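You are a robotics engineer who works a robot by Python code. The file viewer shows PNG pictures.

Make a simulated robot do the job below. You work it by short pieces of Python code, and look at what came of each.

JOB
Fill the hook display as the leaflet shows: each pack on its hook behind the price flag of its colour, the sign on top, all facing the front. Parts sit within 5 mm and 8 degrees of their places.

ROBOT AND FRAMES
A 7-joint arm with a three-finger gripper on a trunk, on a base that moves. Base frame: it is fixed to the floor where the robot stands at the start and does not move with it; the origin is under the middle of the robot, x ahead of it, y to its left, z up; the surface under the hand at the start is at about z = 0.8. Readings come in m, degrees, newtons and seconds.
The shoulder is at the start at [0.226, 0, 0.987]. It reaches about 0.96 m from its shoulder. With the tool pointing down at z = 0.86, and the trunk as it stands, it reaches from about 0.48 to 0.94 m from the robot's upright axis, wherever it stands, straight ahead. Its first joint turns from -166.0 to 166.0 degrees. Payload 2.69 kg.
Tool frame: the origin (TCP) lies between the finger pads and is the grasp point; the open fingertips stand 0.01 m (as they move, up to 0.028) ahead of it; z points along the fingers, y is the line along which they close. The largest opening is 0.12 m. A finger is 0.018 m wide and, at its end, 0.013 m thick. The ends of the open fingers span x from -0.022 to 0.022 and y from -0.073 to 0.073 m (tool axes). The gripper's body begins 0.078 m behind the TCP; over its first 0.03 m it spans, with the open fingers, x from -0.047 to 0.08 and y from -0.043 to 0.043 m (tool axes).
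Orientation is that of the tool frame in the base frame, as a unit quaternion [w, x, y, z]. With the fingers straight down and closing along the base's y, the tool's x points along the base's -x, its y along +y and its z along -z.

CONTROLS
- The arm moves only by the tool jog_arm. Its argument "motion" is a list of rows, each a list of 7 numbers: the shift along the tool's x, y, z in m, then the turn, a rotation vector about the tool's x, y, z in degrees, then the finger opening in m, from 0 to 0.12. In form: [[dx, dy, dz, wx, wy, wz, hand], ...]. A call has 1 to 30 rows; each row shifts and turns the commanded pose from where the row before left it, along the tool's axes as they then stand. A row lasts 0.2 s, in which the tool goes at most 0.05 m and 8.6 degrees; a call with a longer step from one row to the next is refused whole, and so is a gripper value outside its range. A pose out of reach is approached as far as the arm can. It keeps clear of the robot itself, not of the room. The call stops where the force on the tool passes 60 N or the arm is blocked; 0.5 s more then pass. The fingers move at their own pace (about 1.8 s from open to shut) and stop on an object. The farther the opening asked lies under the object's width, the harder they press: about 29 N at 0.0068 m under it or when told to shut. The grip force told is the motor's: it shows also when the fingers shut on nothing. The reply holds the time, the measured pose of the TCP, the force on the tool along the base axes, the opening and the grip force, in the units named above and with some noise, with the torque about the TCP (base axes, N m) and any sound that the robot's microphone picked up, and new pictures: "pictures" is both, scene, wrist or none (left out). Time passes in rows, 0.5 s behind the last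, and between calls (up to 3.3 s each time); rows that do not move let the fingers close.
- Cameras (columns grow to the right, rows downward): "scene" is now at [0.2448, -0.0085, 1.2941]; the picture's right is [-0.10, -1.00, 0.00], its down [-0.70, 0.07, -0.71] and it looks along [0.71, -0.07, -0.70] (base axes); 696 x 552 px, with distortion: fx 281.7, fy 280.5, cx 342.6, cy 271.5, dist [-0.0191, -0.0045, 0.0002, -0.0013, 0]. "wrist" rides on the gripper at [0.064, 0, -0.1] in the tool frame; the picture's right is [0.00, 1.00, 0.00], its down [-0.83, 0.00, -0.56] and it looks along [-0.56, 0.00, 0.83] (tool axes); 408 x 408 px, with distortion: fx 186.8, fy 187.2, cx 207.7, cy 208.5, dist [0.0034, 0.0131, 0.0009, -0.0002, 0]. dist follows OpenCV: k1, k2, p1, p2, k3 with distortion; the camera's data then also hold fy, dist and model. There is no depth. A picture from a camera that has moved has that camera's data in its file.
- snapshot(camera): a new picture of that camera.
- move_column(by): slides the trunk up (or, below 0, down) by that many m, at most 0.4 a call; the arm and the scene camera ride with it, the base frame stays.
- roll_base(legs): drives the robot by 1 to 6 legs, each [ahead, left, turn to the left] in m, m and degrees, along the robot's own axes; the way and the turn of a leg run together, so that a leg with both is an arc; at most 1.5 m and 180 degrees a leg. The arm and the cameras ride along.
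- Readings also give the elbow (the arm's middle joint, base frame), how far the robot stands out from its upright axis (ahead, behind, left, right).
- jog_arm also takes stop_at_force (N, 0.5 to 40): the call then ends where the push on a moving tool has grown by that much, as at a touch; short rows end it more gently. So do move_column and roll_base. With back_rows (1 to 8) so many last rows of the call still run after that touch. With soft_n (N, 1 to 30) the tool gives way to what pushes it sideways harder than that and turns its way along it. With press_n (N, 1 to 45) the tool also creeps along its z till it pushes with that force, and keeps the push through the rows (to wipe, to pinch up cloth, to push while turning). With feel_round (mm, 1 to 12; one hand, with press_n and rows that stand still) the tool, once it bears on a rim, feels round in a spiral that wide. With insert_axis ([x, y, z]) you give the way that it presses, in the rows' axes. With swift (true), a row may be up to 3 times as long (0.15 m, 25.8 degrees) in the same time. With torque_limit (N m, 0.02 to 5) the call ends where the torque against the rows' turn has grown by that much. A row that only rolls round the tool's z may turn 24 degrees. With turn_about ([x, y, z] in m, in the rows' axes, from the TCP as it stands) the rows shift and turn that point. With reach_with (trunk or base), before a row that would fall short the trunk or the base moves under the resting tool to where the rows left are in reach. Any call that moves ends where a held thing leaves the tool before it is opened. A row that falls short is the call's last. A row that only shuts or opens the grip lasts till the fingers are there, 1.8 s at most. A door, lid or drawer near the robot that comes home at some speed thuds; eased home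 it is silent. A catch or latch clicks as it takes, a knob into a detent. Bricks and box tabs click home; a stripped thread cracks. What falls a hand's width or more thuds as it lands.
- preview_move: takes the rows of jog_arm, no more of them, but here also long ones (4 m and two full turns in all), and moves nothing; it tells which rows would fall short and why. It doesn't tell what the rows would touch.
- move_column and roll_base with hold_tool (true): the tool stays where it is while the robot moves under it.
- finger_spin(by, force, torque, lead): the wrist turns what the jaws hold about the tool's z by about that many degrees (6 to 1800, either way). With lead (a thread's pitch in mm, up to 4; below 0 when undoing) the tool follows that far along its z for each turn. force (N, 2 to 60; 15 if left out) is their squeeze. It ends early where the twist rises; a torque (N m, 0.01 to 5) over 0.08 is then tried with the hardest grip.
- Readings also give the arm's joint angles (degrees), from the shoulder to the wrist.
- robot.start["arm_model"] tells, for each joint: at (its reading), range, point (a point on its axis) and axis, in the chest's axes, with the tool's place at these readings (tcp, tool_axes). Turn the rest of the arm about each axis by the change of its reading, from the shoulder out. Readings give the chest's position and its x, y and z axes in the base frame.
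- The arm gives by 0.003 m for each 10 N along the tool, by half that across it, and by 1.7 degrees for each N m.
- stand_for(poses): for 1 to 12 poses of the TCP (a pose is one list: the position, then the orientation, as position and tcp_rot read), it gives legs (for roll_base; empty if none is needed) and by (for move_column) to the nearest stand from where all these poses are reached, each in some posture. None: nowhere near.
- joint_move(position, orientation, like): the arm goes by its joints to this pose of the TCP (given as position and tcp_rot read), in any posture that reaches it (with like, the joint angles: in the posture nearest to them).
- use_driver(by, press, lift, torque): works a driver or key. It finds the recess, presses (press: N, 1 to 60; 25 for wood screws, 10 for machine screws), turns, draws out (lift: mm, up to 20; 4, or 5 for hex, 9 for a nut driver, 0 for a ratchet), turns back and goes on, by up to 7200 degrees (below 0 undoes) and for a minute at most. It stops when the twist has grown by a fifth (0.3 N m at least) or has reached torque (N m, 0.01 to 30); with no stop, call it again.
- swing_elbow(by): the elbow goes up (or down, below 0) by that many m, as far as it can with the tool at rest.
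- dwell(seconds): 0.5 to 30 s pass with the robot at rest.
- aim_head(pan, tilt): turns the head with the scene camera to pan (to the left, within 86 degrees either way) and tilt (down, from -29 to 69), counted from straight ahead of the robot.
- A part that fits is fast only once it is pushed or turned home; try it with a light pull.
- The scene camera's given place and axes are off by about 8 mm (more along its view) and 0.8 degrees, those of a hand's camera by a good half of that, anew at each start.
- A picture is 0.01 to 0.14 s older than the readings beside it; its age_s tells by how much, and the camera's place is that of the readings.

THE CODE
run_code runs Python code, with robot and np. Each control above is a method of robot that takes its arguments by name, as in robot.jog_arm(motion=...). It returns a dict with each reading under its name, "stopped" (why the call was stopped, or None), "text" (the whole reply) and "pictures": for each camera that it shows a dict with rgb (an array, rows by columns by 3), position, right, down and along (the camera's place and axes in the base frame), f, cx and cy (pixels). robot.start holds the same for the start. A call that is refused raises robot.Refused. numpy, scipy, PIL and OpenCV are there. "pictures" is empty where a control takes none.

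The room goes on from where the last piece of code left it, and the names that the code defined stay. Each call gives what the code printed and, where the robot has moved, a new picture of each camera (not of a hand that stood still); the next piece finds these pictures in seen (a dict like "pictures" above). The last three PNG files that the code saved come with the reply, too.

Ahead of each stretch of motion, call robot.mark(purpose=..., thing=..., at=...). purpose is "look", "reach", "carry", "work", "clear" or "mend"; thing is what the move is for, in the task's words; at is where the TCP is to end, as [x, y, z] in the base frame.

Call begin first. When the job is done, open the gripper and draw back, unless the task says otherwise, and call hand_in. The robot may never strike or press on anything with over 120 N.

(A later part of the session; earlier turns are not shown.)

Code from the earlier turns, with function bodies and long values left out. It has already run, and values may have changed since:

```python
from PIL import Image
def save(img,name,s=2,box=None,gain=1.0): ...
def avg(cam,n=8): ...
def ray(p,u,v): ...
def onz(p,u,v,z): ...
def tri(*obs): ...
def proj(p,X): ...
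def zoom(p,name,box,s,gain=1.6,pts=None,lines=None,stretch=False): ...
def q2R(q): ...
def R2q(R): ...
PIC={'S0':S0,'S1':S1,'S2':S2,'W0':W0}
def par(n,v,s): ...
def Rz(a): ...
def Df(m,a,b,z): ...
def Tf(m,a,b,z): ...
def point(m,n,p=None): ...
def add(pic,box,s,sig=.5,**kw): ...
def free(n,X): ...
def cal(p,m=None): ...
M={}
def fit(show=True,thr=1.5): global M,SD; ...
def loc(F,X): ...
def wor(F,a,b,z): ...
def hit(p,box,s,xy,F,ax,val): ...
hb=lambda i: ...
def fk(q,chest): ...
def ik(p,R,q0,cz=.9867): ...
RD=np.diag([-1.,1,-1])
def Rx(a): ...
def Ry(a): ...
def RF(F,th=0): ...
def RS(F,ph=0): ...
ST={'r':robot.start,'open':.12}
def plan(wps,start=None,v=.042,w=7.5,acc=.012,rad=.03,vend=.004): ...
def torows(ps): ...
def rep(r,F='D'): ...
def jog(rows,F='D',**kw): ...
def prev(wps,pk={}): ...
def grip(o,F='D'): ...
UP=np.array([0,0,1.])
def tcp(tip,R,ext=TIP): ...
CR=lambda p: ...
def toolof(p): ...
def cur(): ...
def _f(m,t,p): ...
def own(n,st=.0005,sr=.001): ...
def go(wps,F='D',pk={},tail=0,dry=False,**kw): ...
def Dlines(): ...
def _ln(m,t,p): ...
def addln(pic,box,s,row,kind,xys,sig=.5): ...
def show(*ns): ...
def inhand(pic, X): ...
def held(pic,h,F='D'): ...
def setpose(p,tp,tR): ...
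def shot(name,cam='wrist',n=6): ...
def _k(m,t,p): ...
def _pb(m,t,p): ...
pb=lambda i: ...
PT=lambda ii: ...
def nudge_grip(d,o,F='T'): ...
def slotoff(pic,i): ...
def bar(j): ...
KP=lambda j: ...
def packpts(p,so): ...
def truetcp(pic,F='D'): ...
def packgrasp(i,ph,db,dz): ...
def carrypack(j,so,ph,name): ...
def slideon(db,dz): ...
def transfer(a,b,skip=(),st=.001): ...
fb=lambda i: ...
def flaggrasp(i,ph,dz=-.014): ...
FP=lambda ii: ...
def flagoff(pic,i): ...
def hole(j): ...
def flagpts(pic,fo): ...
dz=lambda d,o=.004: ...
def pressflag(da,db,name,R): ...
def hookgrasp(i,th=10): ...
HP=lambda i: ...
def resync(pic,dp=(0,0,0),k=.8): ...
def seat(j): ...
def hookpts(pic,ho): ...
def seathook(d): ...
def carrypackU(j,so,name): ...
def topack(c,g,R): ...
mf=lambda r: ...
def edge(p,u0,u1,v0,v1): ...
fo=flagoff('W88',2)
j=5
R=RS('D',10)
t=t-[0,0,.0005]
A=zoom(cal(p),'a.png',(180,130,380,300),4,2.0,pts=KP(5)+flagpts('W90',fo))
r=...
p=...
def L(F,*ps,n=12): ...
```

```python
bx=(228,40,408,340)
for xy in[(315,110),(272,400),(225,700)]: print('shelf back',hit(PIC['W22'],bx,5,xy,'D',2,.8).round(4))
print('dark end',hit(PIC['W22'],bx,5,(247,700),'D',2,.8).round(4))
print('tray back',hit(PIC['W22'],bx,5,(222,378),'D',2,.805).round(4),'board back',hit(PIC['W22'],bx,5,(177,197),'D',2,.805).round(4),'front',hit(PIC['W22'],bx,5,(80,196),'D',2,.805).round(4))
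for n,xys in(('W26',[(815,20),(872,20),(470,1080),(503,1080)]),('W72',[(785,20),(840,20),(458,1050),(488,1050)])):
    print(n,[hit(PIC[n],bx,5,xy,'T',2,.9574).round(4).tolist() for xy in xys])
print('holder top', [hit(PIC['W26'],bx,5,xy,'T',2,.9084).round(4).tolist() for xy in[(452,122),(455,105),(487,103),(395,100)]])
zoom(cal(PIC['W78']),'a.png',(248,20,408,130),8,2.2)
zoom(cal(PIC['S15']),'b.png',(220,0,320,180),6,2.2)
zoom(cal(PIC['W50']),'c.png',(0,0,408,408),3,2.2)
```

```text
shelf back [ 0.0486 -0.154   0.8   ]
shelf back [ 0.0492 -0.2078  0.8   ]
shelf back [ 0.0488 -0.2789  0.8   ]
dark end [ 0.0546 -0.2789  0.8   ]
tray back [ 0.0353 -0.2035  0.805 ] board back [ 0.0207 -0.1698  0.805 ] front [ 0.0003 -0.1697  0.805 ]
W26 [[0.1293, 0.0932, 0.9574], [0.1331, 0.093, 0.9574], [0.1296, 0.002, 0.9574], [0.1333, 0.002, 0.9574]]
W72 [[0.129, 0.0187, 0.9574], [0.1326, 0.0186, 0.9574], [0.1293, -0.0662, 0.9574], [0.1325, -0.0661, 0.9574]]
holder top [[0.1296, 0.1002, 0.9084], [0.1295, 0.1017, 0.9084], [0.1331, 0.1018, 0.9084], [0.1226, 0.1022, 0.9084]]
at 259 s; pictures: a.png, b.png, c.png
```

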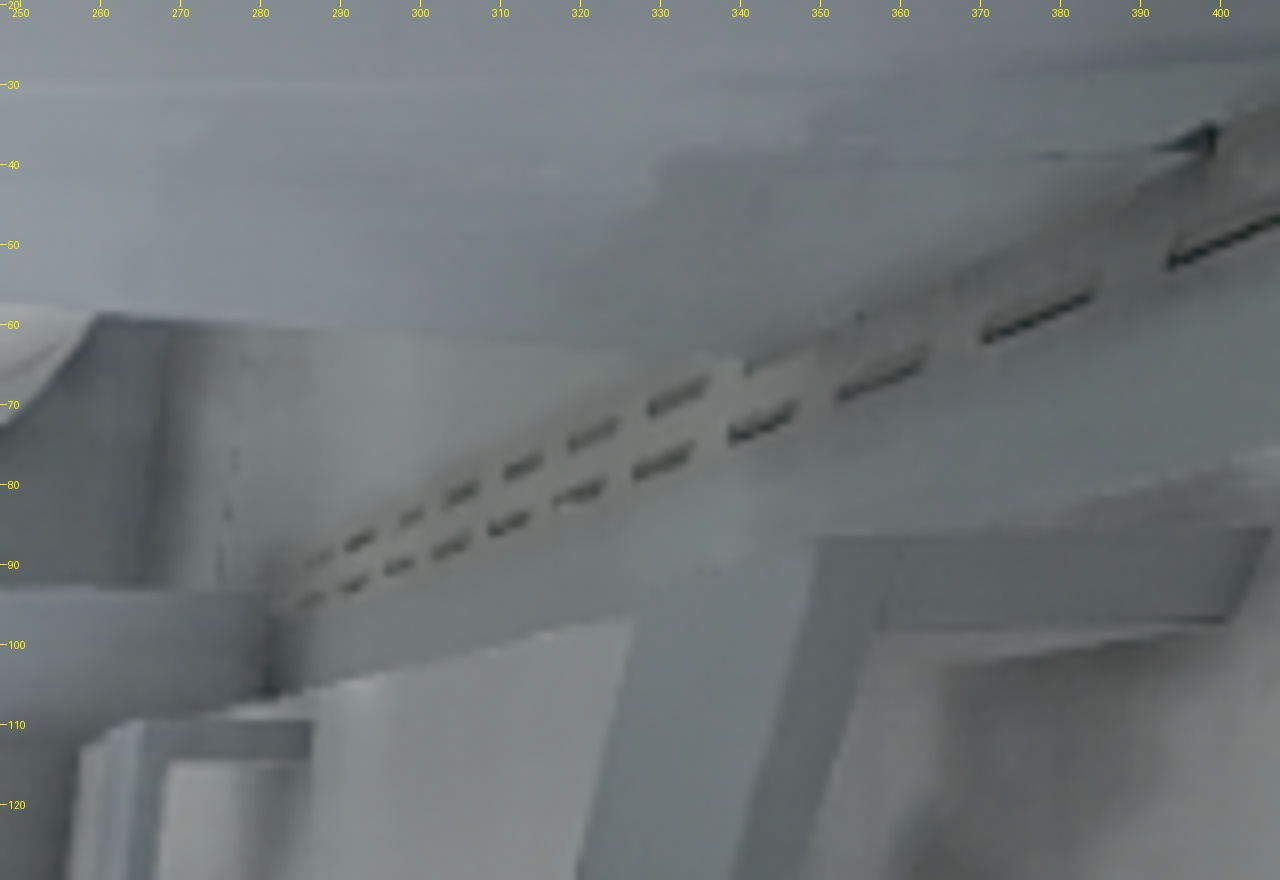

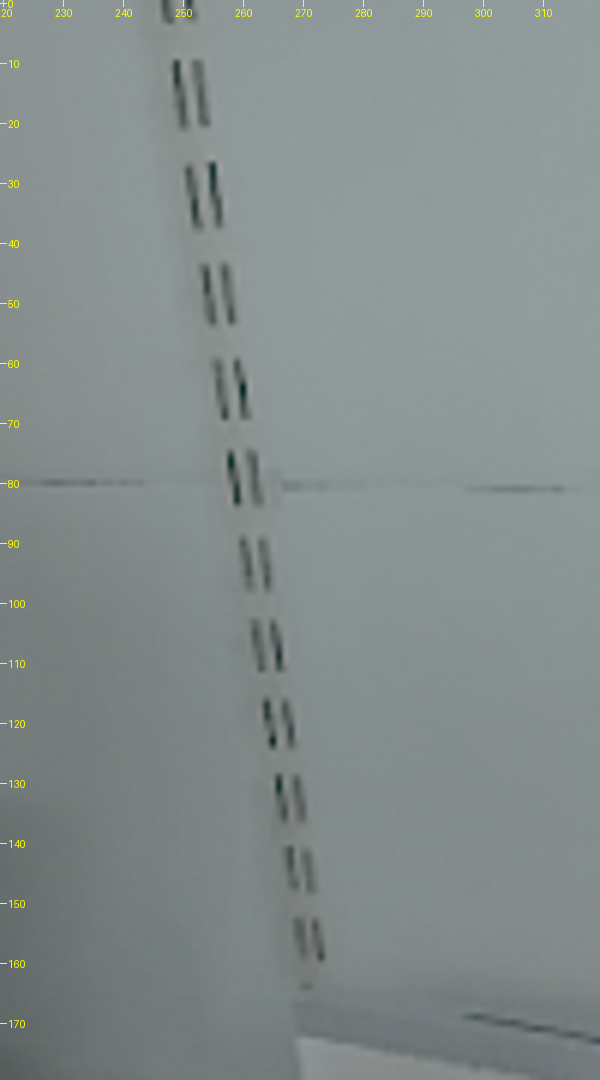

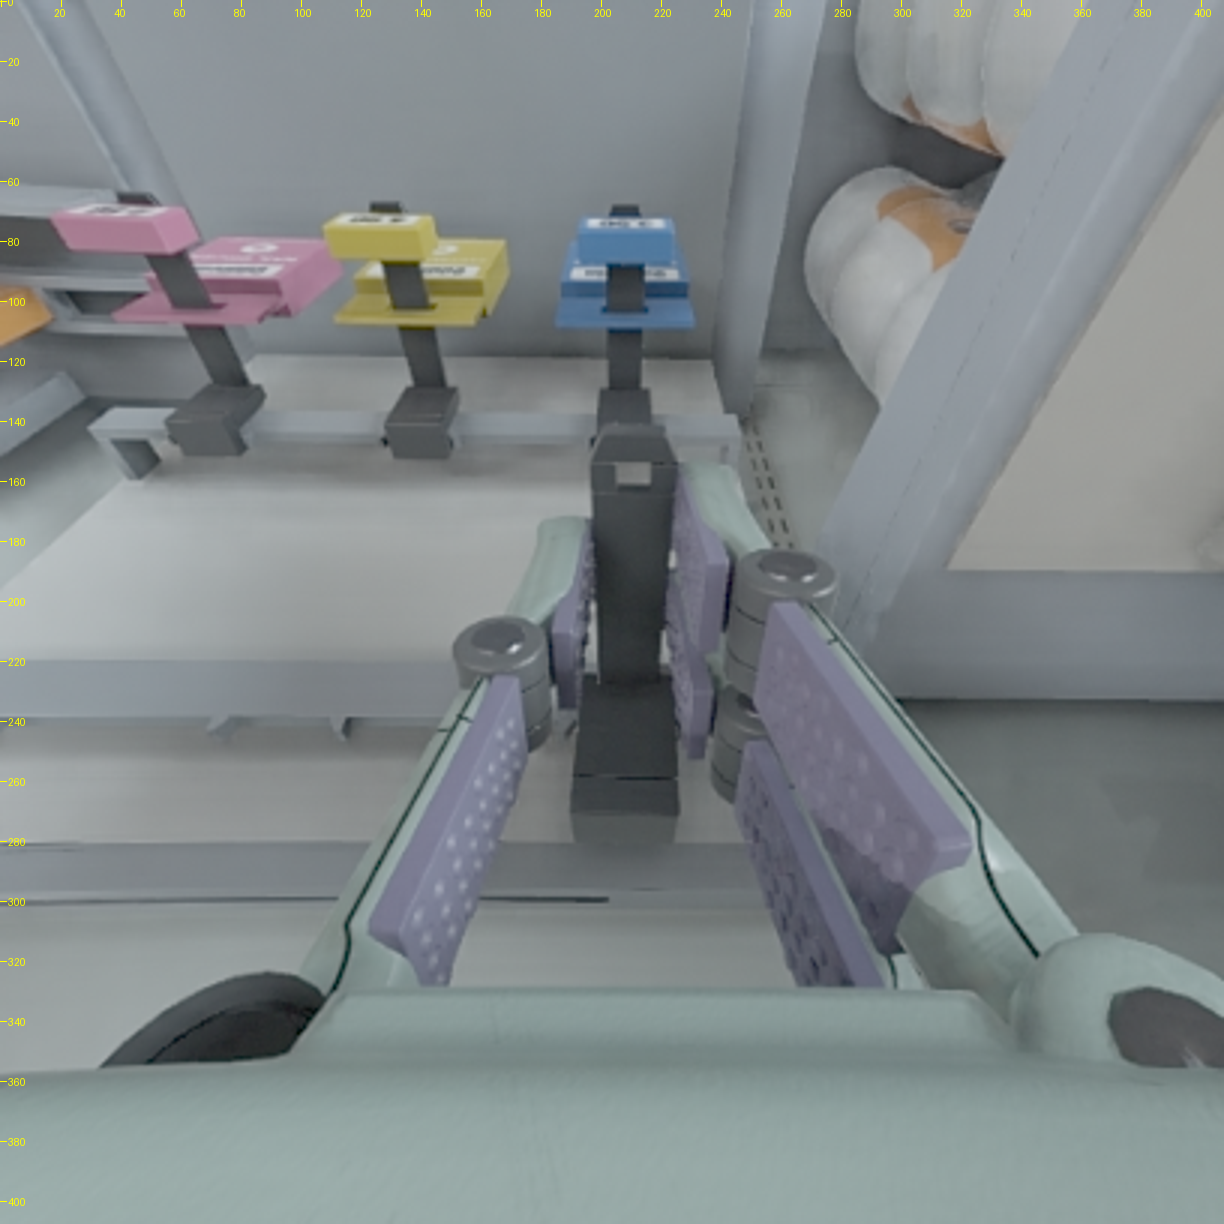

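```python
def hray(pic,box,s,xy):
    o,d=ray(cal(PIC[pic]),box[0]+xy[0]/s-.5,box[1]+xy[1]/s-.5); return loc('D',o),Rz(M['Dyaw']).T@d
def vert(obs):
    A=[];b=[]
    for ob in obs:
        o,d=hray(*ob); n=np.array([-d[1],d[0]]); n/=np.linalg.norm(n); A.append(n); b.append(n@o[:2])
    x=np.linalg.lstsq(np.array(A),np.array(b),rcond=None)[0]; return x.round(4),(np.array(A)@x-b).round(4)
b78=(248,20,408,130); bS=(220,0,320,180); b50=(0,0,408,408)
print('right col',vert([('W78',b78,8,(1170,265)),('W78',b78,8,(985,340)),('W78',b78,8,(732,437)),('W78',b78,8,(490,532)),('S15',bS,6,(215,195)),('S15',bS,6,(278,650)),('S15',bS,6,(318,940)),('W50',b50,3,(762,490)),('W50',b50,3,(773,529))]))
print('left col',vert([('W78',b78,8,(650,412)),('W78',b78,8,(570,448)),('W78',b78,8,(448,502)),('S15',bS,6,(180,95)),('S15',bS,6,(234,480)),('S15',bS,6,(270,725)),('W50',b50,3,(773,490)),('W50',b50,3,(785,529))]))
print('foot',hit(PIC['W78'],b78,8,(268,630),'D',2,.8))
zoom(cal(PIC['W50']),'a.png',(140,270,240,320),12,1.5,stretch=True)
zoom(cal(PIC['W61']),'b.png',(100,270,260,320),8,1.5,stretch=True)
zoom(cal(PIC['W56']),'c.png',(0,265,140,320),9,1.5,stretch=True)
```

```text
right col (array([0.0562, 0.204 ]), array([ 0.0007,  0.0006, -0.0001, -0.0003,  0.0002,  0.0002, -0.0002,
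       -0.0005, -0.0006]))
left col (array([0.057 , 0.2135]), array([-0.0001, -0.0002, -0.0004,  0.0002, -0.0002, -0.0001,  0.0004,
        0.0003]))
foot [0.0481 0.1987 0.8   ]
at 259 s; pictures: a.png, b.png, c.png
```

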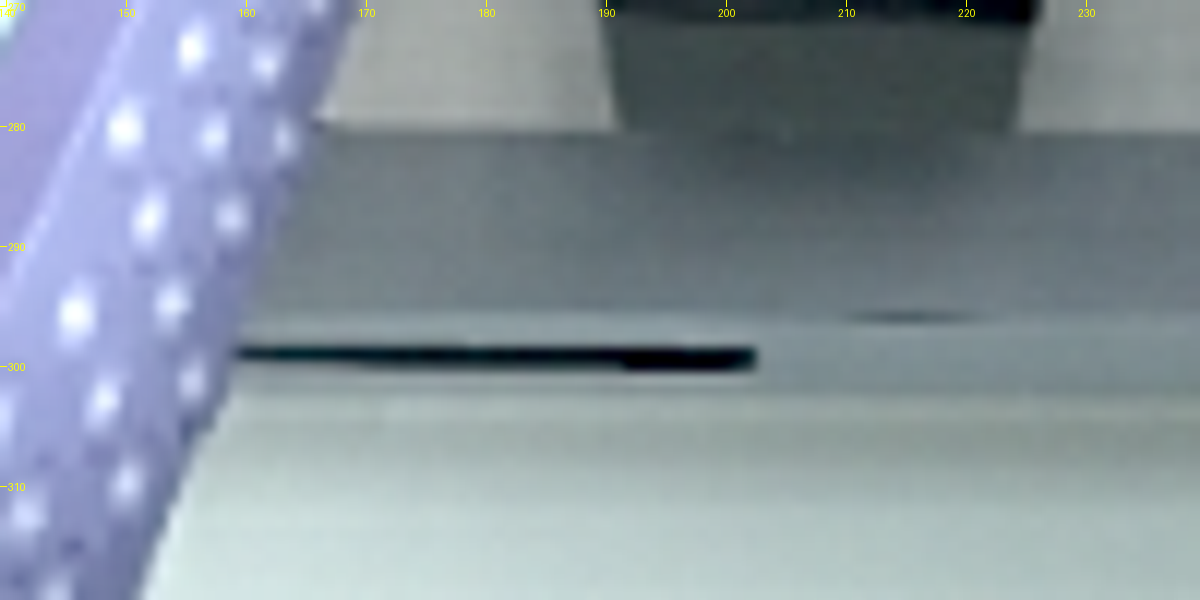

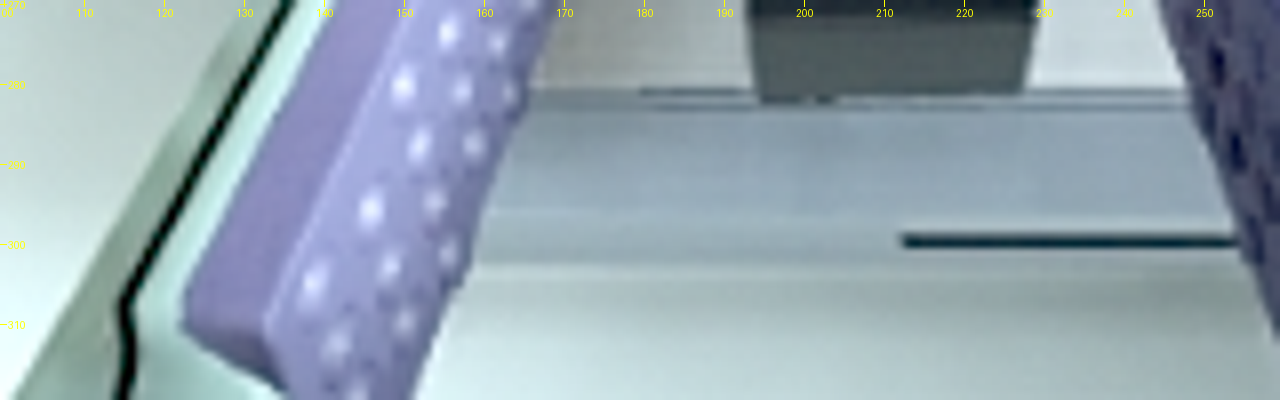

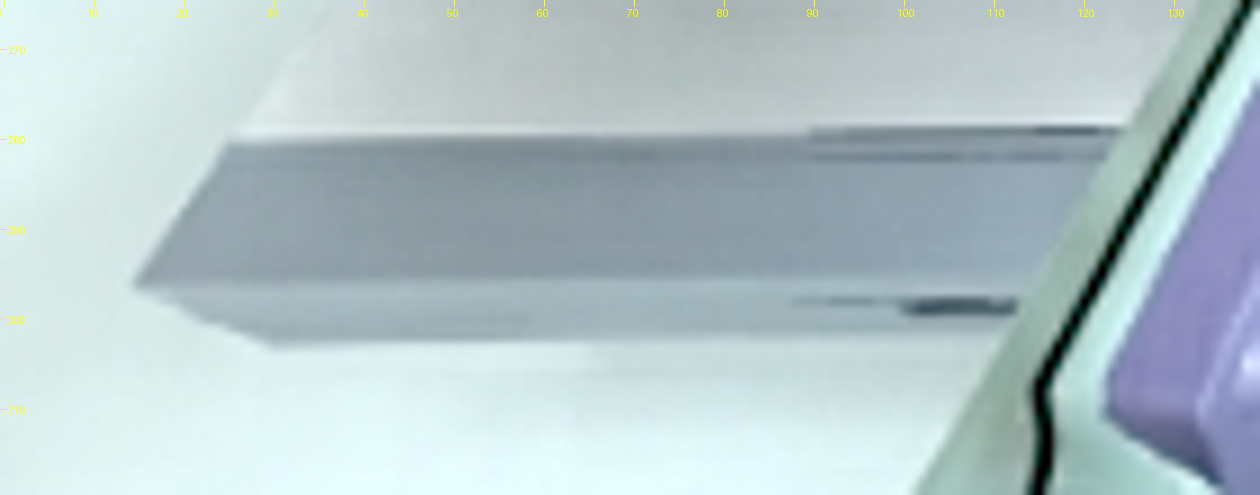

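```python
bx=(228,40,408,340)
print('dots',[hit(PIC['W26'],bx,5,xy,'T',0,.1226).round(4).tolist() for xy in[(302,190),(273,382),(160,208)]],[hit(PIC['W72'],bx,5,xy,'T',0,.1226).round(4).tolist() for xy in[(283,170),(233,510)]])
print('text',[hit(PIC['W26'],bx,5,xy,'T',0,.1296).round(4).tolist() for xy in[(448,270),(660,203)]])
for n,p in PIC.items():
    if p['cam']=='s':
        print(n,p['position'].round(3) if hasattr(p['position'],'round') else p['position'], loc('D',p['read']).round(3) if 'read' in p else None, (Rz(M['Dyaw']).T@p['cmd'][1]).round(2).T.tolist() if p.get('cmd') is not None else None, list(p.keys()))
```

```text
dots [[0.1226, 0.0988, 0.8834], [0.1226, 0.0747, 0.8838], [0.1226, 0.112, 0.7993]] [[0.1226, 0.0268, 0.8822], [0.1226, -0.0175, 0.8824]]
text [[0.1296, 0.0848, 0.915], [0.1296, 0.085, 0.9474]]
S0 [ 0.245 -0.008  1.294] None None ['position', 'right', 'down', 'along', 'f', 'cx', 'cy', 'fy', 'dist', 'model', 'age_s', 'rgb', 'cam']
S1 [0.226 0.07  1.318] None None ['position', 'right', 'down', 'along', 'f', 'cx', 'cy', 'fy', 'dist', 'model', 'age_s', 'rgb', 'cam']
S2 [0.246 0.033 1.308] None None ['position', 'right', 'down', 'along', 'f', 'cx', 'cy', 'fy', 'dist', 'model', 'age_s', 'rgb', 'cam']
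S3 [0.246 0.033 1.309] None None ['position', 'right', 'down', 'along', 'f', 'cx', 'cy', 'fy', 'dist', 'model', 'age_s', 'rgb', 'cam', 'tp', 'tR', 'w']
S4 [0.246 0.033 1.309] None None ['position', 'right', 'down', 'along', 'f', 'cx', 'cy', 'fy', 'dist', 'model', 'age_s', 'rgb', 'cam', 'tp', 'tR', 'w']
S5 [0.246 0.033 1.308] [-0.035 -0.548  0.938] [[-0.0, 1.0, 0.0], [1.0, 0.0, 0.0], [0.0, 0.0, -1.0]] ['position', 'right', 'down', 'along', 'f', 'cx', 'cy', 'fy', 'dist', 'model', 'age_s', 'rgb', 'cam', 'w', 'read', 'cmd']
S6 [0.246 0.033 1.308] [-0.035 -0.548  0.937] [[-0.0, 1.0, 0.0], [1.0, 0.0, 0.0], [0.0, 0.0, -1.0]] ['position', 'right', 'down', 'along', 'f', 'cx', 'cy', 'fy', 'dist', 'model', 'age_s', 'rgb', 'cam', 'w', 'read', 'cmd']
S7 [0.246 0.033 1.308] [-0.128  0.099  0.978] [[0.0, 1.0, 0.0], [1.0, -0.0, 0.0], [0.0, 0.0, -1.0]] ['position', 'right', 'down', 'along', 'f', 'cx', 'cy', 'fy', 'dist', 'model', 'age_s', 'rgb', 'cam', 'w', 'read', 'cmd']
S8 [0.246 0.033 1.308] [-0.077  0.097  0.975] [[0.0, 1.0, 0.0], [1.0, -0.0, 0.0], [0.0, 0.0, -1.0]] ['position', 'right', 'down', 'along', 'f', 'cx', 'cy', 'fy', 'dist', 'model', 'age_s', 'rgb', 'cam', 'w', 'read', 'cmd']
S9 [0.246 0.033 1.308] [-0.202 -0.62   0.854] [[0.0, 0.98, 0.17], [1.0, -0.0, 0.0], [0.0, 0.17, -0.98]] ['position', 'right', 'down', 'along', 'f', 'cx', 'cy', 'fy', 'dist', 'model', 'age_s', 'rgb', 'cam', 'w', 'read', 'cmd']
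S10 [0.246 0.033 1.308] [-0.109  0.099  0.98 ] [[-0.0, 0.98, 0.17], [1.0, 0.0, 0.0], [-0.0, 0.17, -0.98]] ['position', 'right', 'down', 'along', 'f', 'cx', 'cy', 'fy', 'dist', 'model', 'age_s', 'rgb', 'cam', 'w', 'read', 'cmd']
S11 [0.246 0.033 1.308] [-0.155 -0.464  0.84 ] [[-0.97, 0.0, -0.24], [0.0, 1.0, 0.0], [0.24, -0.0, -0.97]] ['position', 'right', 'down', 'along', 'f', 'cx', 'cy', 'fy', 'dist', 'model', 'age_s', 'rgb', 'cam', 'w', 'read', 'cmd']
S12 [0.246 0.033 1.357] [-0.033 -0.334  0.936] [[0.0, 0.98, 0.17], [1.0, -0.0, 0.0], [0.0, 0.17, -0.98]] ['position', 'right', 'down', 'along', 'f', 'cx', 'cy', 'fy', 'dist', 'model', 'age_s', 'rgb', 'cam', 'w', 'read', 'cmd']
S13 [0.246 0.033 1.357] [-0.203 -0.25   0.855] [[0.0, 0.98, 0.17], [1.0, -0.0, 0.0], [0.0, 0.17, -0.98]] ['position', 'right', 'down', 'along', 'f', 'cx', 'cy', 'fy', 'dist', 'model', 'age_s', 'rgb', 'cam', 'w', 'read', 'cmd']
S14 [0.246 0.033 1.357] [-0.205 -0.544  0.854] [[0.0, 0.98, 0.17], [1.0, -0.0, 0.0], [0.0, 0.17, -0.98]] ['position', 'right', 'down', 'along', 'f', 'cx', 'cy', 'fy', 'dist', 'model', 'age_s', 'rgb', 'cam', 'w', 'read', 'cmd']
S15 [0.246 0.033 1.357] [-0.201 -0.396  0.854] [[0.0, 0.98, 0.17], [1.0, -0.0, 0.0], [0.0, 0.17, -0.98]] ['position', 'right', 'down', 'along', 'f', 'cx', 'cy', 'fy', 'dist', 'model', 'age_s', 'rgb', 'cam', 'w', 'read', 'cmd']
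at 259 s; pictures: none, as the robot has not moved
```

```python
shot('S16','scene')
def tp_(n):
    p=PIC[n]
    return (p['tp'],p['tR']) if 'tp' in p else (p['read'],p['cmd'][1])
def boxl(n,x0,x1,y0,y1,z0,z1):
    P,Rr=tp_(n); c=lambda x,y,z:P+Rr@np.array([x,y,z]); Ls=[]
    for z in(z0,z1): Ls.append([c(x0,y0,z),c(x1,y0,z),c(x1,y1,z),c(x0,y1,z),c(x0,y0,z)])
    for x in(x0,x1):
        for y in(y0,y1): Ls.append([c(x,y,z0),c(x,y,z1)])
    return Ls
BX={}
def gz(n,f,s=6,h=90,zc=-.12,lines=None,pts=None):
    P,Rr=tp_(n); u,v=proj(cal(PIC[n]),[P+Rr@[0,0,zc]])[0]
    x0=int(np.clip(u-h,0,696-2*h)); y0=int(np.clip(v-h,0,552-2*h)); BX[n]=((x0,y0,x0+2*h,y0+2*h),s); print(n,BX[n])
    return zoom(cal(PIC[n]),f,BX[n][0],s,2.0,lines=lines,pts=[P+Rr@np.array(q) for q in (pts or [(0,0,z) for z in(0,-.078,-.108,-.15,-.2,-.25,-.3)])])
gz('S16','a.png',5,125,-.13); gz('S15','b.png',6,100); gz('S11','c.png',6,100)
```

```text
S16 ((256, 19, 506, 269), 5)
S15 ((434, 329, 634, 529), 6)
S11 ((487, 322, 687, 522), 6)
at 259 s; pictures: a.png, b.png, c.png
```

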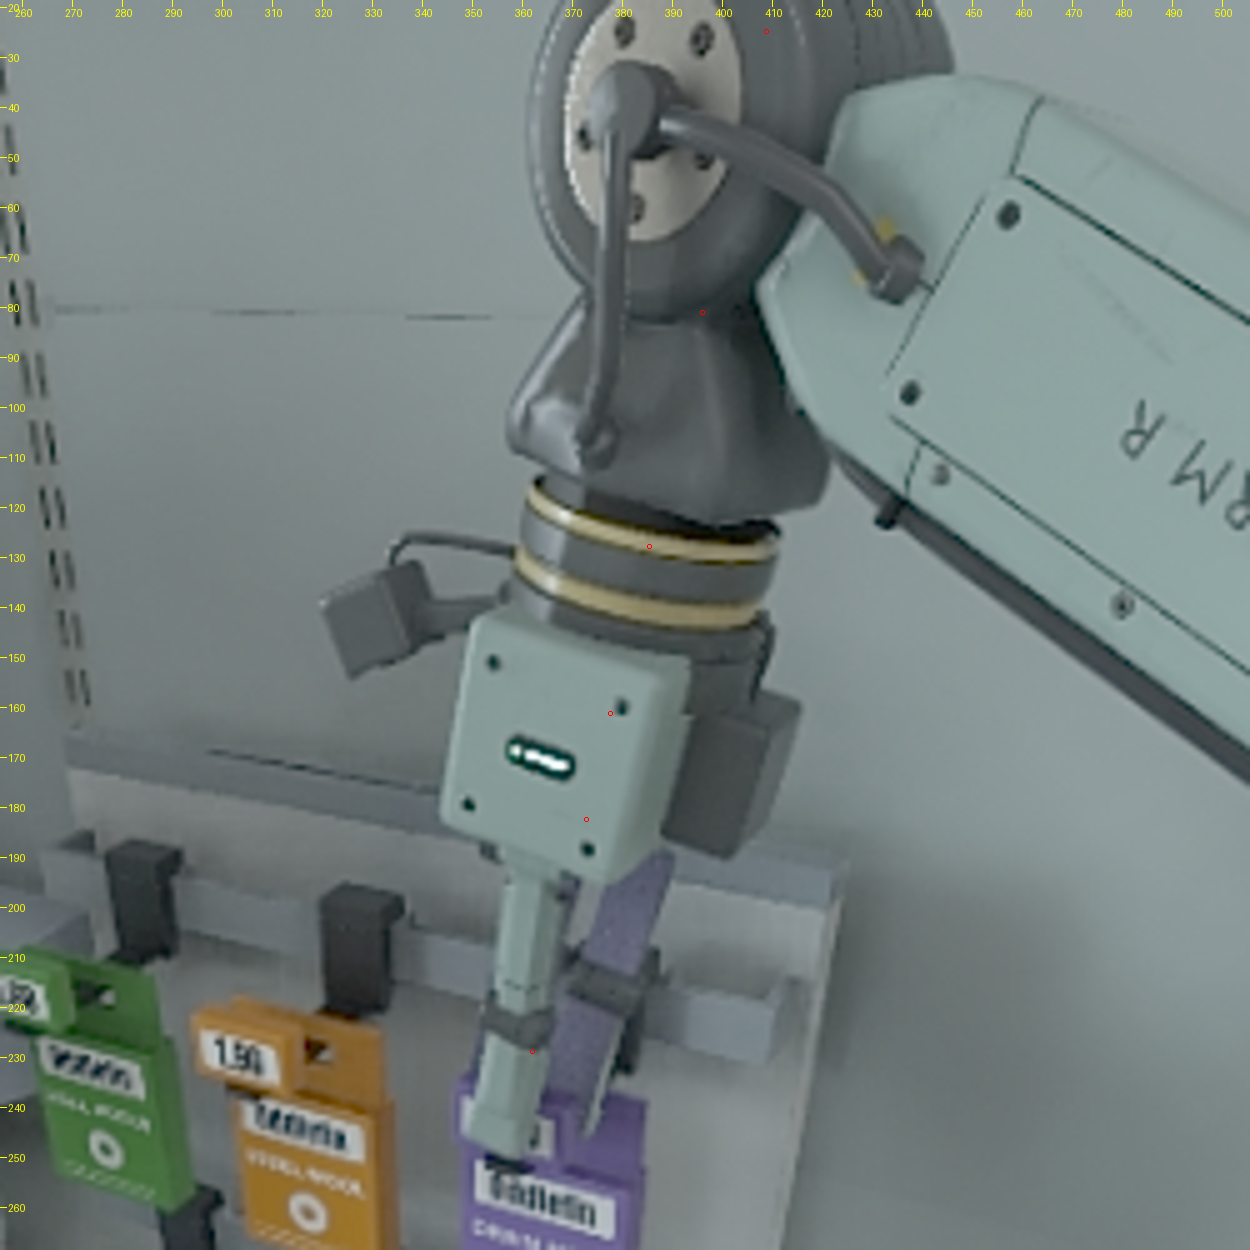

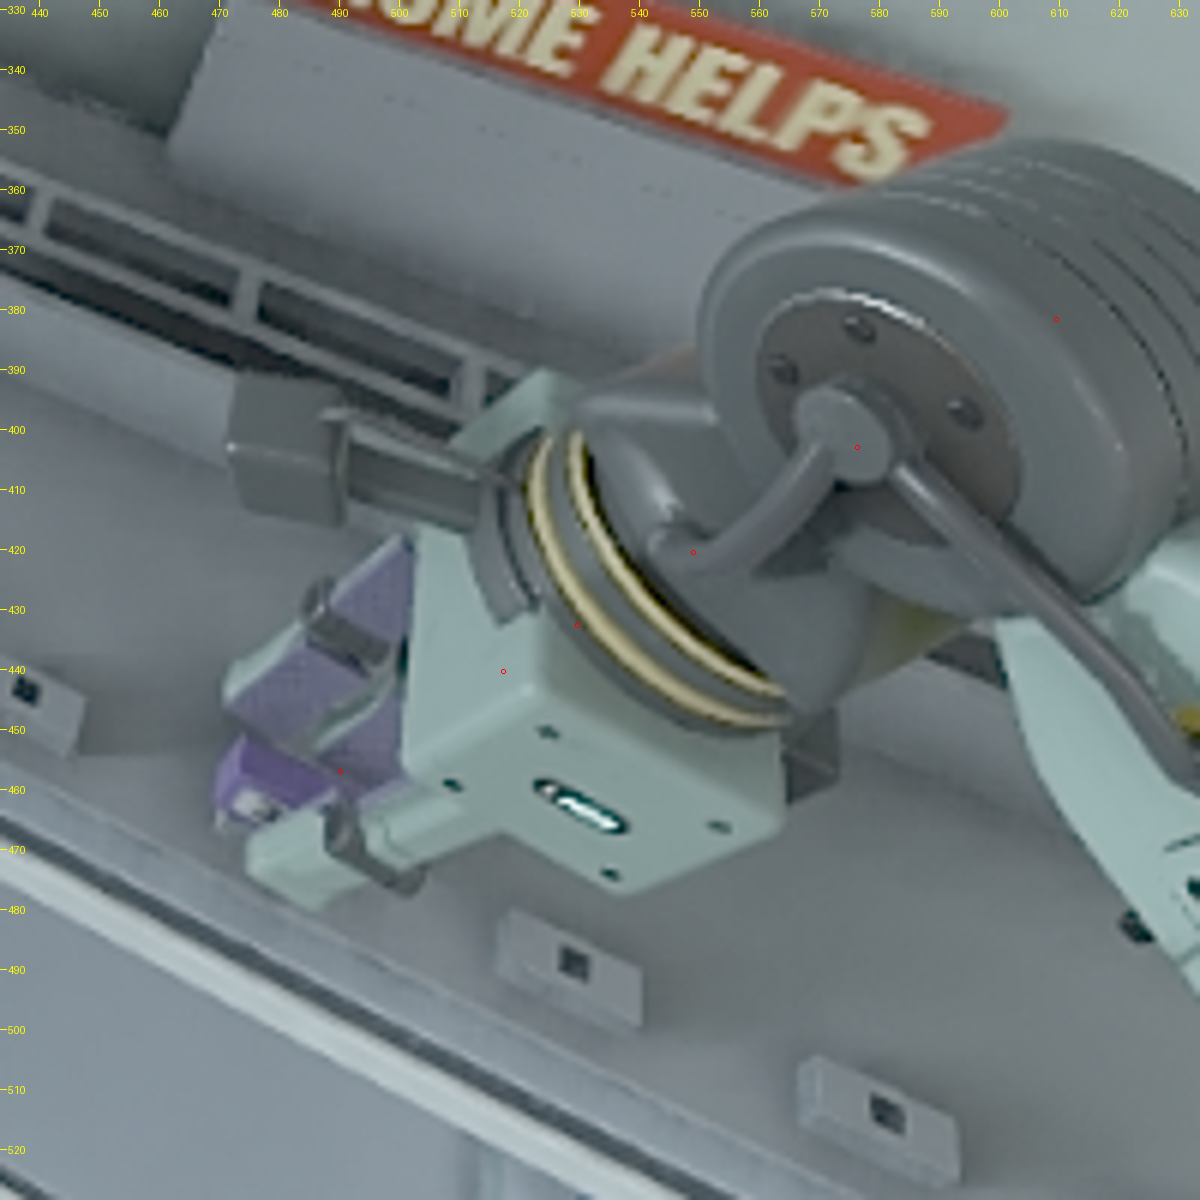

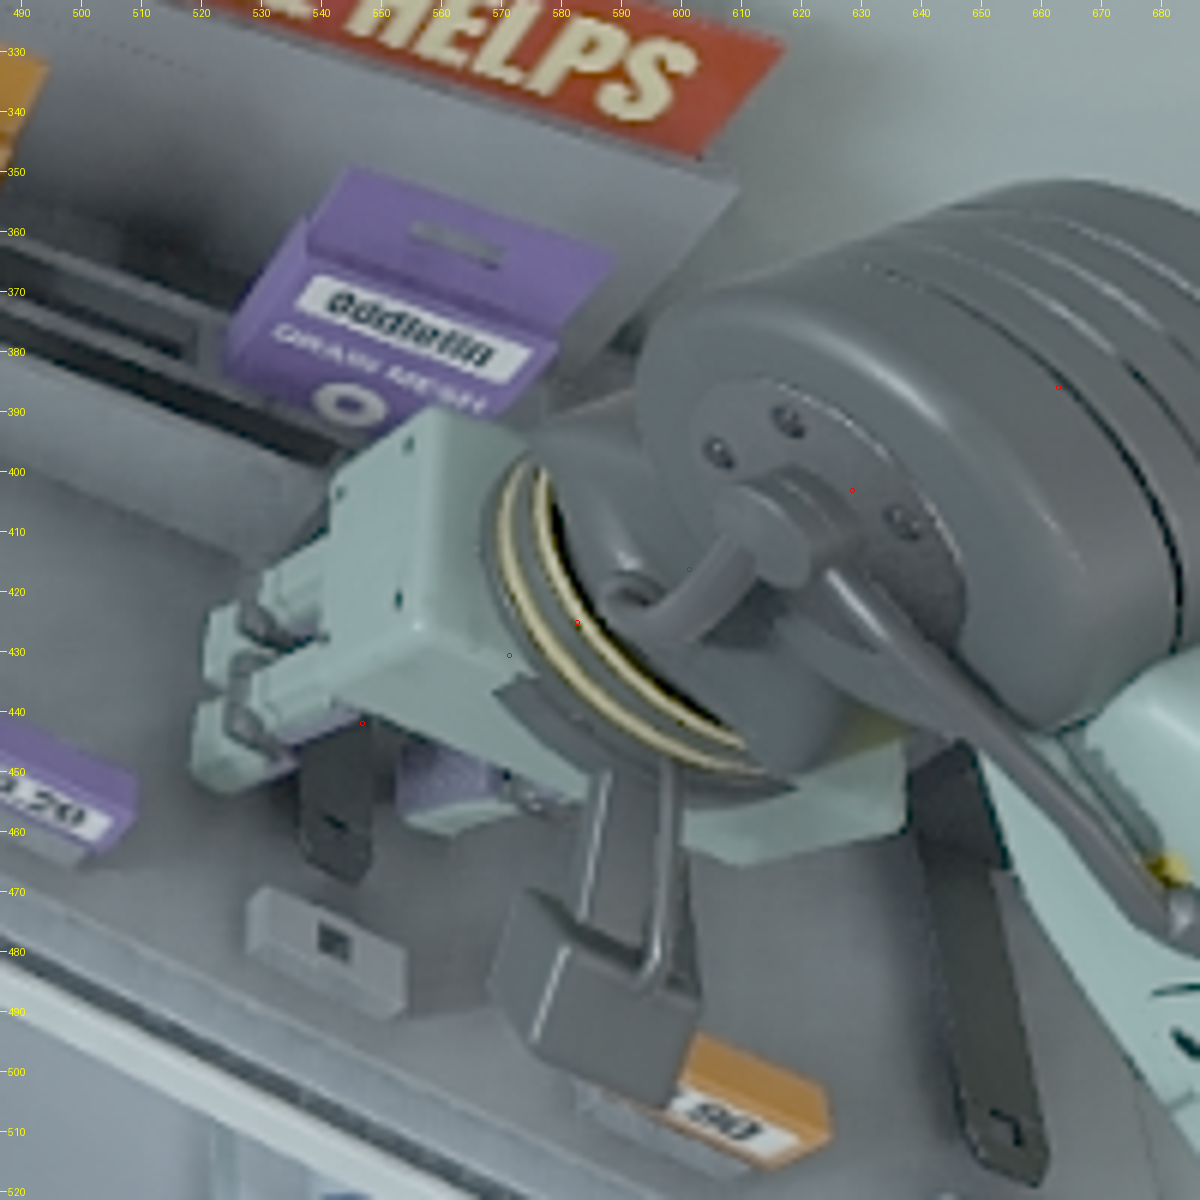

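```python
def RP(F,ph,th,ps=0): return Rz(M[F+'yaw']-np.radians(ps))@Ry(-th)@Rx(ph)@Rz(-np.pi/2)@RD
print((Rz(M['Tyaw']).T@RP('T',40,14)).round(2))
q0=np.array([40.9,117.2,-60,94.3,-55.5,104.3,-12.7])
for ph in (30,35,40,45,50):
    for gb in (-.03,-.06,-.085):
        Rr=RP('D',ph,2); a=ik(tcp(wor('D',.008,gb,1.262),Rr,.0288),Rr,q0,1.036)
        Rt=RP('T',ph,14); b=ik(tcp(wor('T',.13,gb,.948),Rt,.0288),Rt,np.array([90,95,-70,120,-60,90,-30.]),1.036)
        print(ph,gb,a[0],a[1],'|',b[0],b[1],b[2])
zoom(cal(PIC['S0']),'a.png',(346,150,696,500),3,1.8)
zoom(cal(PIC['W26']),'b.png',(295,25,355,85),16,1.8,stretch=True)
```

```text
[[-0.16  0.97  0.19]
 [ 0.77  0.    0.64]
 [ 0.62  0.24 -0.74]]
30 -0.03 [ 17. 120. -54.  47. -70. 110. -31.] 0.0 | [ 82.  88. -68.  90. -67.  90. -73.] 0.0 [ 0.31 -0.35  1.04]
30 -0.06 [ 22. 120. -54.  50. -67. 110. -32.] 0.0 | [ 83.  88. -68.  86. -66.  92. -77.] 0.0 [ 0.3  -0.35  1.04]
30 -0.085 [ 26. 120. -54.  52. -65. 110. -33.] 0.0 | [ 83.  89. -68.  83. -66.  93. -81.] 0.0 [ 0.3  -0.35  1.04]
35 -0.03 [ 20. 116. -50.  52. -69. 106. -28.] 0.0 | [ 82.  86. -67.  88. -64.  91. -75.] 0.0 [ 0.31 -0.35  1.02]
35 -0.06 [ 25. 116. -50.  55. -66. 107. -29.] 0.0 | [ 83.  86. -67.  84. -64.  93. -79.] 0.0 [ 0.3  -0.35  1.03]
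35 -0.085 [ 29. 116. -50.  56. -64. 107. -31.] 0.0 | [ 83.  86. -67.  80. -64.  95. -83.] 0.0 [ 0.3  -0.35  1.03]
40 -0.03 [ 26. 116. -53.  58. -61.  99. -29.] 0.0 | [ 82.  83. -66.  85. -62.  92. -78.] 0.0 [ 0.31 -0.35  1.01]
40 -0.06 [ 30. 116. -53.  59. -58.  99. -30.] 0.0 | [ 82.  84. -66.  81. -62.  94. -81.] 0.0 [ 0.31 -0.35  1.01]
40 -0.085 [ 34. 116. -53.  60. -56. 100. -31.] 0.0 | [ 82.  84. -66.  76. -62.  96. -85.] 0.0 [ 0.31 -0.35  1.02]
45 -0.03 [ 30. 115. -54.  62. -56.  92. -29.] 0.0 | [ 81.  81. -65.  83. -60.  93. -80.] 0.0 [ 0.31 -0.35  0.99]
45 -0.06 [ 34. 114. -52.  64. -56.  94. -30.] 0.0 | [ 81.  82. -65.  78. -59.  96. -83.] 0.0 [ 0.31 -0.35  1.  ]
45 -0.085 [ 36. 113. -51.  64. -55.  95. -30.] 0.0 | [ 81.  82. -64.  73. -59.  98. -87.] 0.0 [ 0.31 -0.35  1.  ]
50 -0.03 [ 33. 111. -52.  67. -56.  88. -28.] 0.0 | [ 80.  79. -64.  80. -57.  94. -82.] 0.0 [ 0.32 -0.34  0.98]
50 -0.06 [ 36. 110. -50.  68. -55.  90. -29.] 0.0 | [ 80.  80. -63.  75. -57.  97. -85.] 0.0 [ 0.32 -0.35  0.99]
50 -0.085 [ 38. 109. -49.  68. -54.  92. -30.] 0.0 | [ 80.  81. -63.  70. -57. 100. -89.] 0.0 [ 0.32 -0.35  0.99]
at 259 s; pictures: a.png, b.png
```

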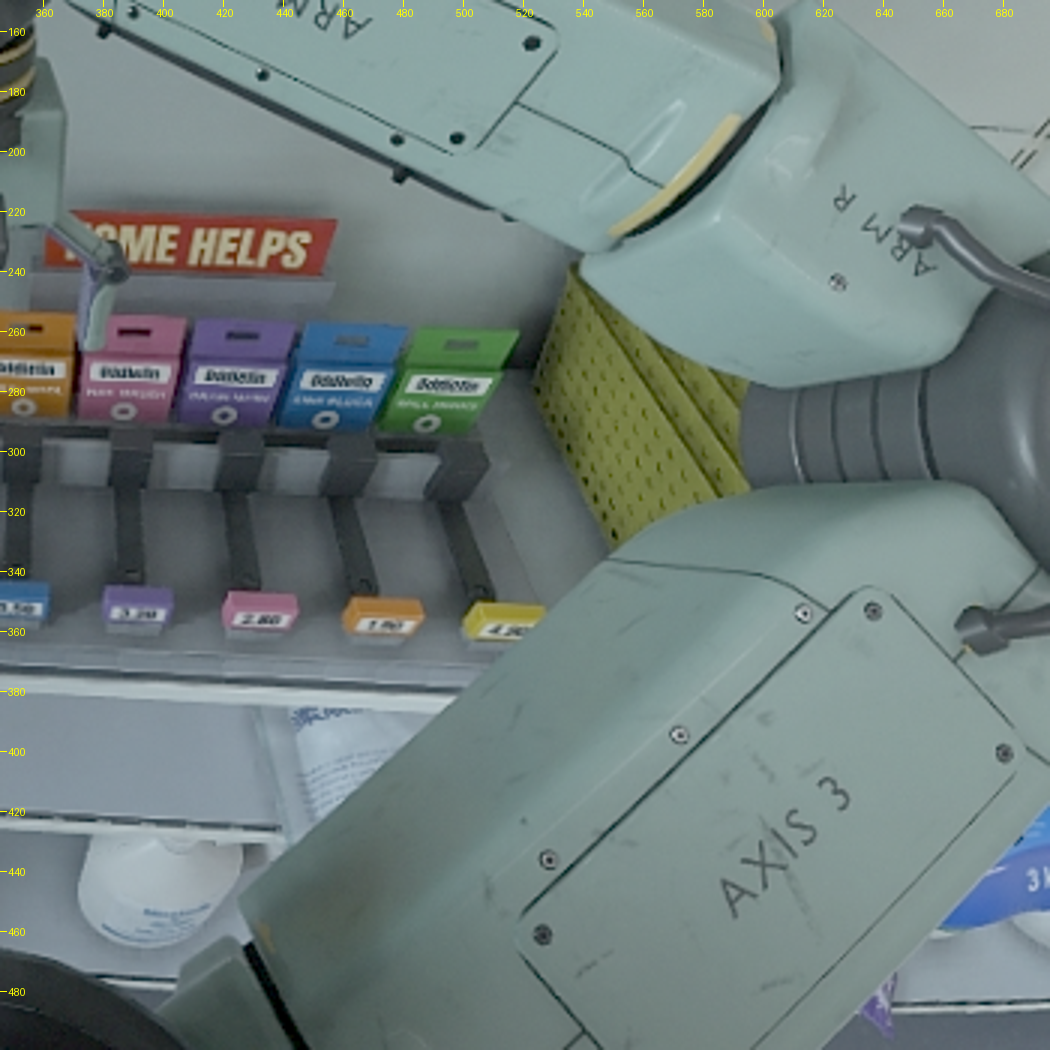

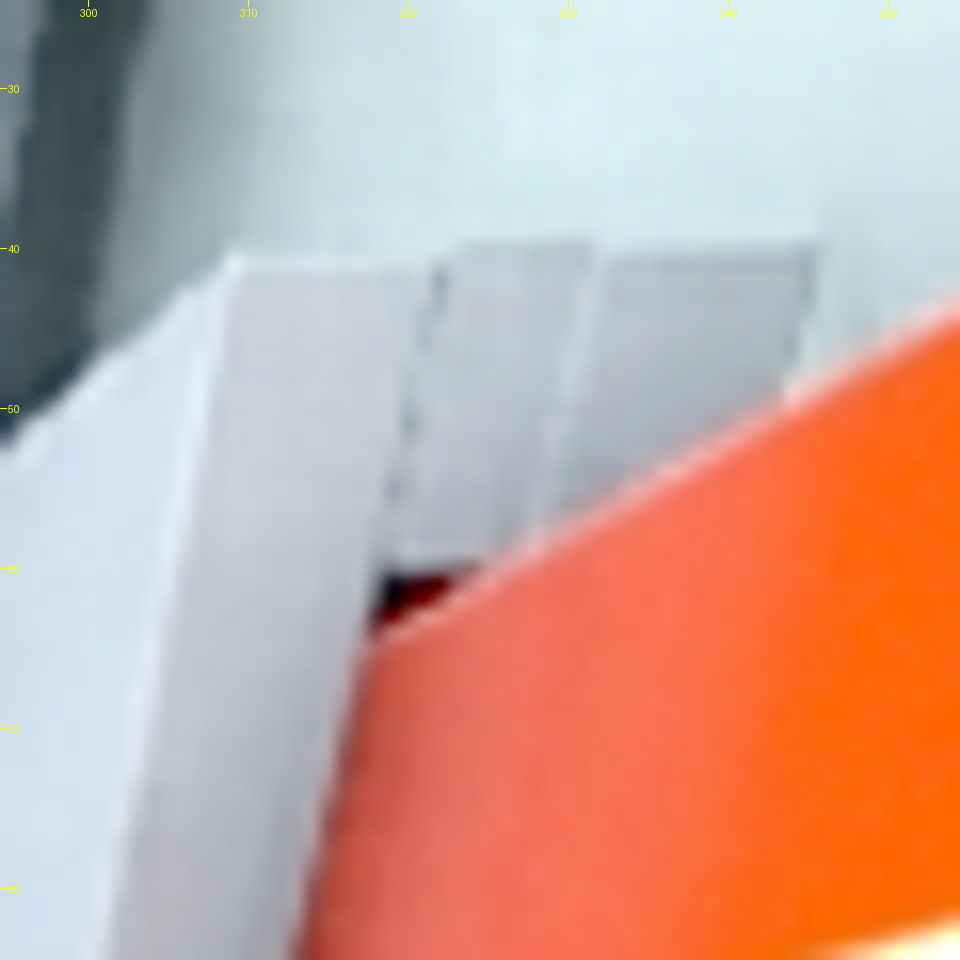

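```python
bb=(295,25,355,85)
print('holder',[hit(PIC['W26'],bb,16,xy,'T',2,.9084).round(4).tolist() for xy in[(228,265),(443,265),(603,255),(815,255)]])
print('basket',hit(PIC['S0'],(346,150,696,500),3,(572,268),'T',1,-.285).round(3),hit(PIC['S0'],(346,150,696,500),3,(722,492),'T',1,-.285).round(3),hit(PIC['S0'],(346,150,696,500),3,(535,385),'T',2,.8).round(3))
def clear(p,Rr,o,q0):
    q,e,_=ik(p,Rr,q0,1.036); ch=np.array([.1259,.0008,1.036]); _,_,pts=fk(q,ch)
    A=lambda X:max(loc('D',p+Rr@np.array(x))[0] for x in X)
    out=dict(tip=A([(x,o/2+.013,.0288) for x in(-.022,.022)]),knuck=A([(x,o/2+.023,-.023) for x in(-.023,.023)]),body=A([(x,.043,z) for x in(-.028,.028) for z in(-.075,-.125)]),
      hous=A([(.042*np.cos(t_),.042*np.sin(t_),-.175) for t_ in np.linspace(0,6.3,40)]))
    w=pts[5]; f=(pts[5]-pts[3]); f/=np.linalg.norm(f); ax=np.cross(f,Rr[:,2]); ax/=np.linalg.norm(ax); n=Rz(M['Dyaw'])[:,0]; c_=abs(ax@n)
    out['barrel']=loc('D',w)[0]+.037*c_+.035*np.sqrt(1-c_*c_); out['hub']=loc('D',w)[0]+.055*c_+.01
    return q,e,{k:round(float(v),4) for k,v in out.items()},loc('T',w).round(3),loc('T',pts[3]).round(3)
PH=37; GB=-.02
Rt=RP('T',PH,14); print(clear(tcp(wor('T',.1315,GB,.945),Rt,.0288),Rt,.018,np.array([90,95,-70,120,-60,90,-30.])))
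for th in (0,1,2,3,4):
    Rr=RP('D',PH,th); print(th,clear(tcp(wor('D',.01-.055*np.sin(np.radians(th)),GB,1.23),Rr,.0288),Rr,.014,q0))
c=loc('D',ST['cmd'][0]); print(c)
Ut=Rz(M['Tyaw'])@Ry(-14)@UP
gs=tcp(wor('T',.1315,GB,.945),Rt,.0288); hov=gs+Ut*.036
wps=[dict(p=wor('D',c[0]-.001,c[1],c[2]+.03),v=.012,rad=.008,R=R,o=.024),dict(p=wor('D',-.115,-.26,1.17),rad=.08,R=RP('D',22,7),o=.018),dict(p=hov+Ut*.06+Rz(M['Tyaw'])@[-.006,0,0],R=Rt,rad=.04),dict(p=hov,v=.014)]
go(wps,'T',dry=True)
```

```text
holder [[0.1218, 0.1102, 0.9084], [0.1292, 0.1101, 0.9084], [0.1345, 0.1103, 0.9084], [0.1417, 0.1101, 0.9084]]
basket [ 0.143 -0.285  0.914] [-0.059 -0.285  0.914] [ 0.135 -0.305  0.8  ]
(array([ 82.,  85., -67.,  88., -64.,  90., -75.]), 0.0, {'tip': 0.0523, 'knuck': 0.0521, 'body': 0.0534, 'hous': 0.0294, 'barrel': 0.0185, 'hub': 0.0007}, array([ 0.078, -0.181,  1.154]), array([-0.256, -0.22 ,  1.018]))
0 (array([ 26., 116., -59.,  59., -59.,  97., -28.]), 0.0, {'tip': 0.03, 'knuck': 0.04, 'body': 0.053, 'hous': 0.052, 'barrel': 0.0621, 'hub': 0.0678}, array([0.115, 0.251, 1.439]), array([-0.081,  0.051,  1.21 ]))
1 (array([ 27., 116., -58.,  60., -59.,  96., -28.]), 0.0, {'tip': 0.0293, 'knuck': 0.0386, 'body': 0.0509, 'hous': 0.0482, 'barrel': 0.0571, 'hub': 0.0632}, array([0.111, 0.245, 1.443]), array([-0.082,  0.045,  1.211]))
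2 (array([ 27., 116., -58.,  62., -59.,  96., -28.]), 0.0, {'tip': 0.0285, 'knuck': 0.0371, 'body': 0.0487, 'hous': 0.0444, 'barrel': 0.0483, 'hub': 0.0555}, array([0.102, 0.254, 1.442]), array([-0.082,  0.045,  1.211]))
3 (array([ 28., 116., -58.,  63., -59.,  95., -28.]), 0.0, {'tip': 0.0278, 'knuck': 0.0356, 'body': 0.0466, 'hous': 0.0406, 'barrel': 0.0464, 'hub': 0.0535}, array([0.1  , 0.25 , 1.441]), array([-0.083,  0.04 ,  1.211]))
4 (array([ 29., 116., -58.,  64., -60.,  94., -28.]), 0.0, {'tip': 0.027, 'knuck': 0.0342, 'body': 0.0445, 'hous': 0.0367, 'barrel': 0.0444, 'hub': 0.0516}, array([0.098, 0.246, 1.441]), array([-0.085,  0.035,  1.211]))
[-0.1094 -0.1102  1.1481]
19 every row is in reach
at 259 s; pictures: scene, wrist
```

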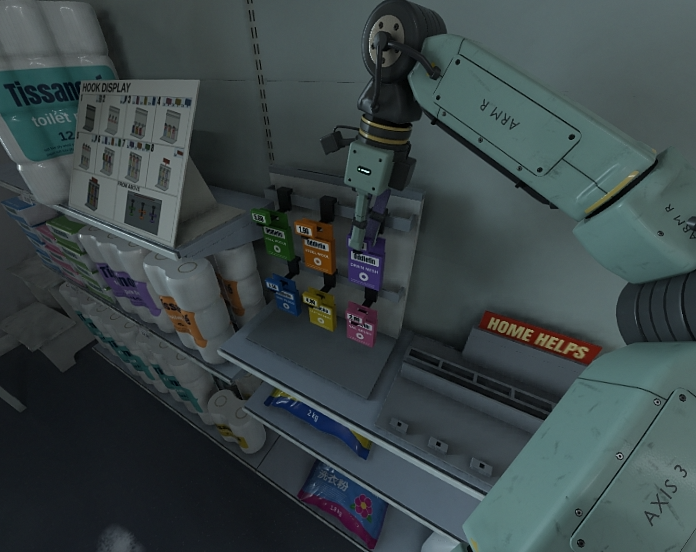

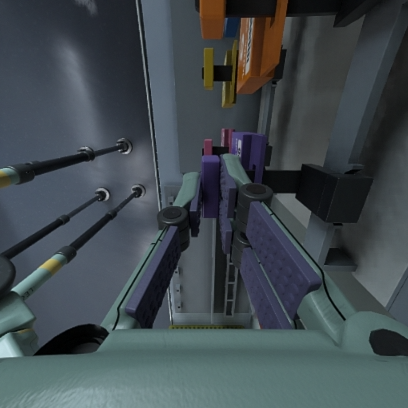

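```python
robot.mark(purpose='clear',thing='purple price flag',at=wor('D',c[0],c[1],c[2]+.027).tolist())
grip(.024)
ST['cmd']=(ST['cmd'][0]+Rz(M['Dyaw'])@[0,.0005,.0004],R)
robot.mark(purpose='reach',thing='sign',at=gs.tolist())
r=go(wps,'T')
p=shot('W92'); s=shot('S17','scene')
SG=[wor('T',a,b,.957) for a in(.1296,.1334) for b in np.linspace(-.1,.1,11)]
zoom(cal(p),'a.png',(0,0,408,408),3,1.8,pts=SG+[wor('T',a,.11,.9084) for a in(.1218,.1417)],lines=[L('D',(.049,-.1,.8),(.049,-.7,.8))])
zoom(s,'b.png',(240,160,440,360),5,1.8)
print(truetcp('W92','T'),loc('T',hov))
```

```text
t 260.1 D [-0.1086 -0.11    1.1494] F [-0.1  0.9  0. ] M [0.0, 0.04, -0.02] w 0.0246 0.1 q [40.9, 117.2, -60.0, 94.3, -55.5, 104.3, -12.7] el [0.4835, -0.1814, 1.217] cz 1.0354 STOP: None ['mean force: [-0.19, 0.08, 0.2]', "joints allow a turn about the tool's z of: [190.0, -160.0]"]
t 264.3 T [ 0.1171 -0.0383  1.003 ] F [0.9 0.2 0.3] M [0.02, -0.03, 0.02] w 0.0185 0.1 q [79.1, 81.8, -58.4, 88.0, -67.5, 97.0, -71.0] el [0.3223, -0.3485, 1.0046] cz 1.0386 STOP: None ["joints allow a turn about the tool's z of: [230.0, -100.0]"]
  rows 19 cam err mm [-0.5  0.7 -1.6] deg [-0.18 -0.25  0.26] read err [-0.1 -0.9  0.8]
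[ 0.117  -0.038   1.0021] [ 0.1172 -0.0373  1.0022]
at 264 s; pictures: scene, wrist, a.png, b.png
```

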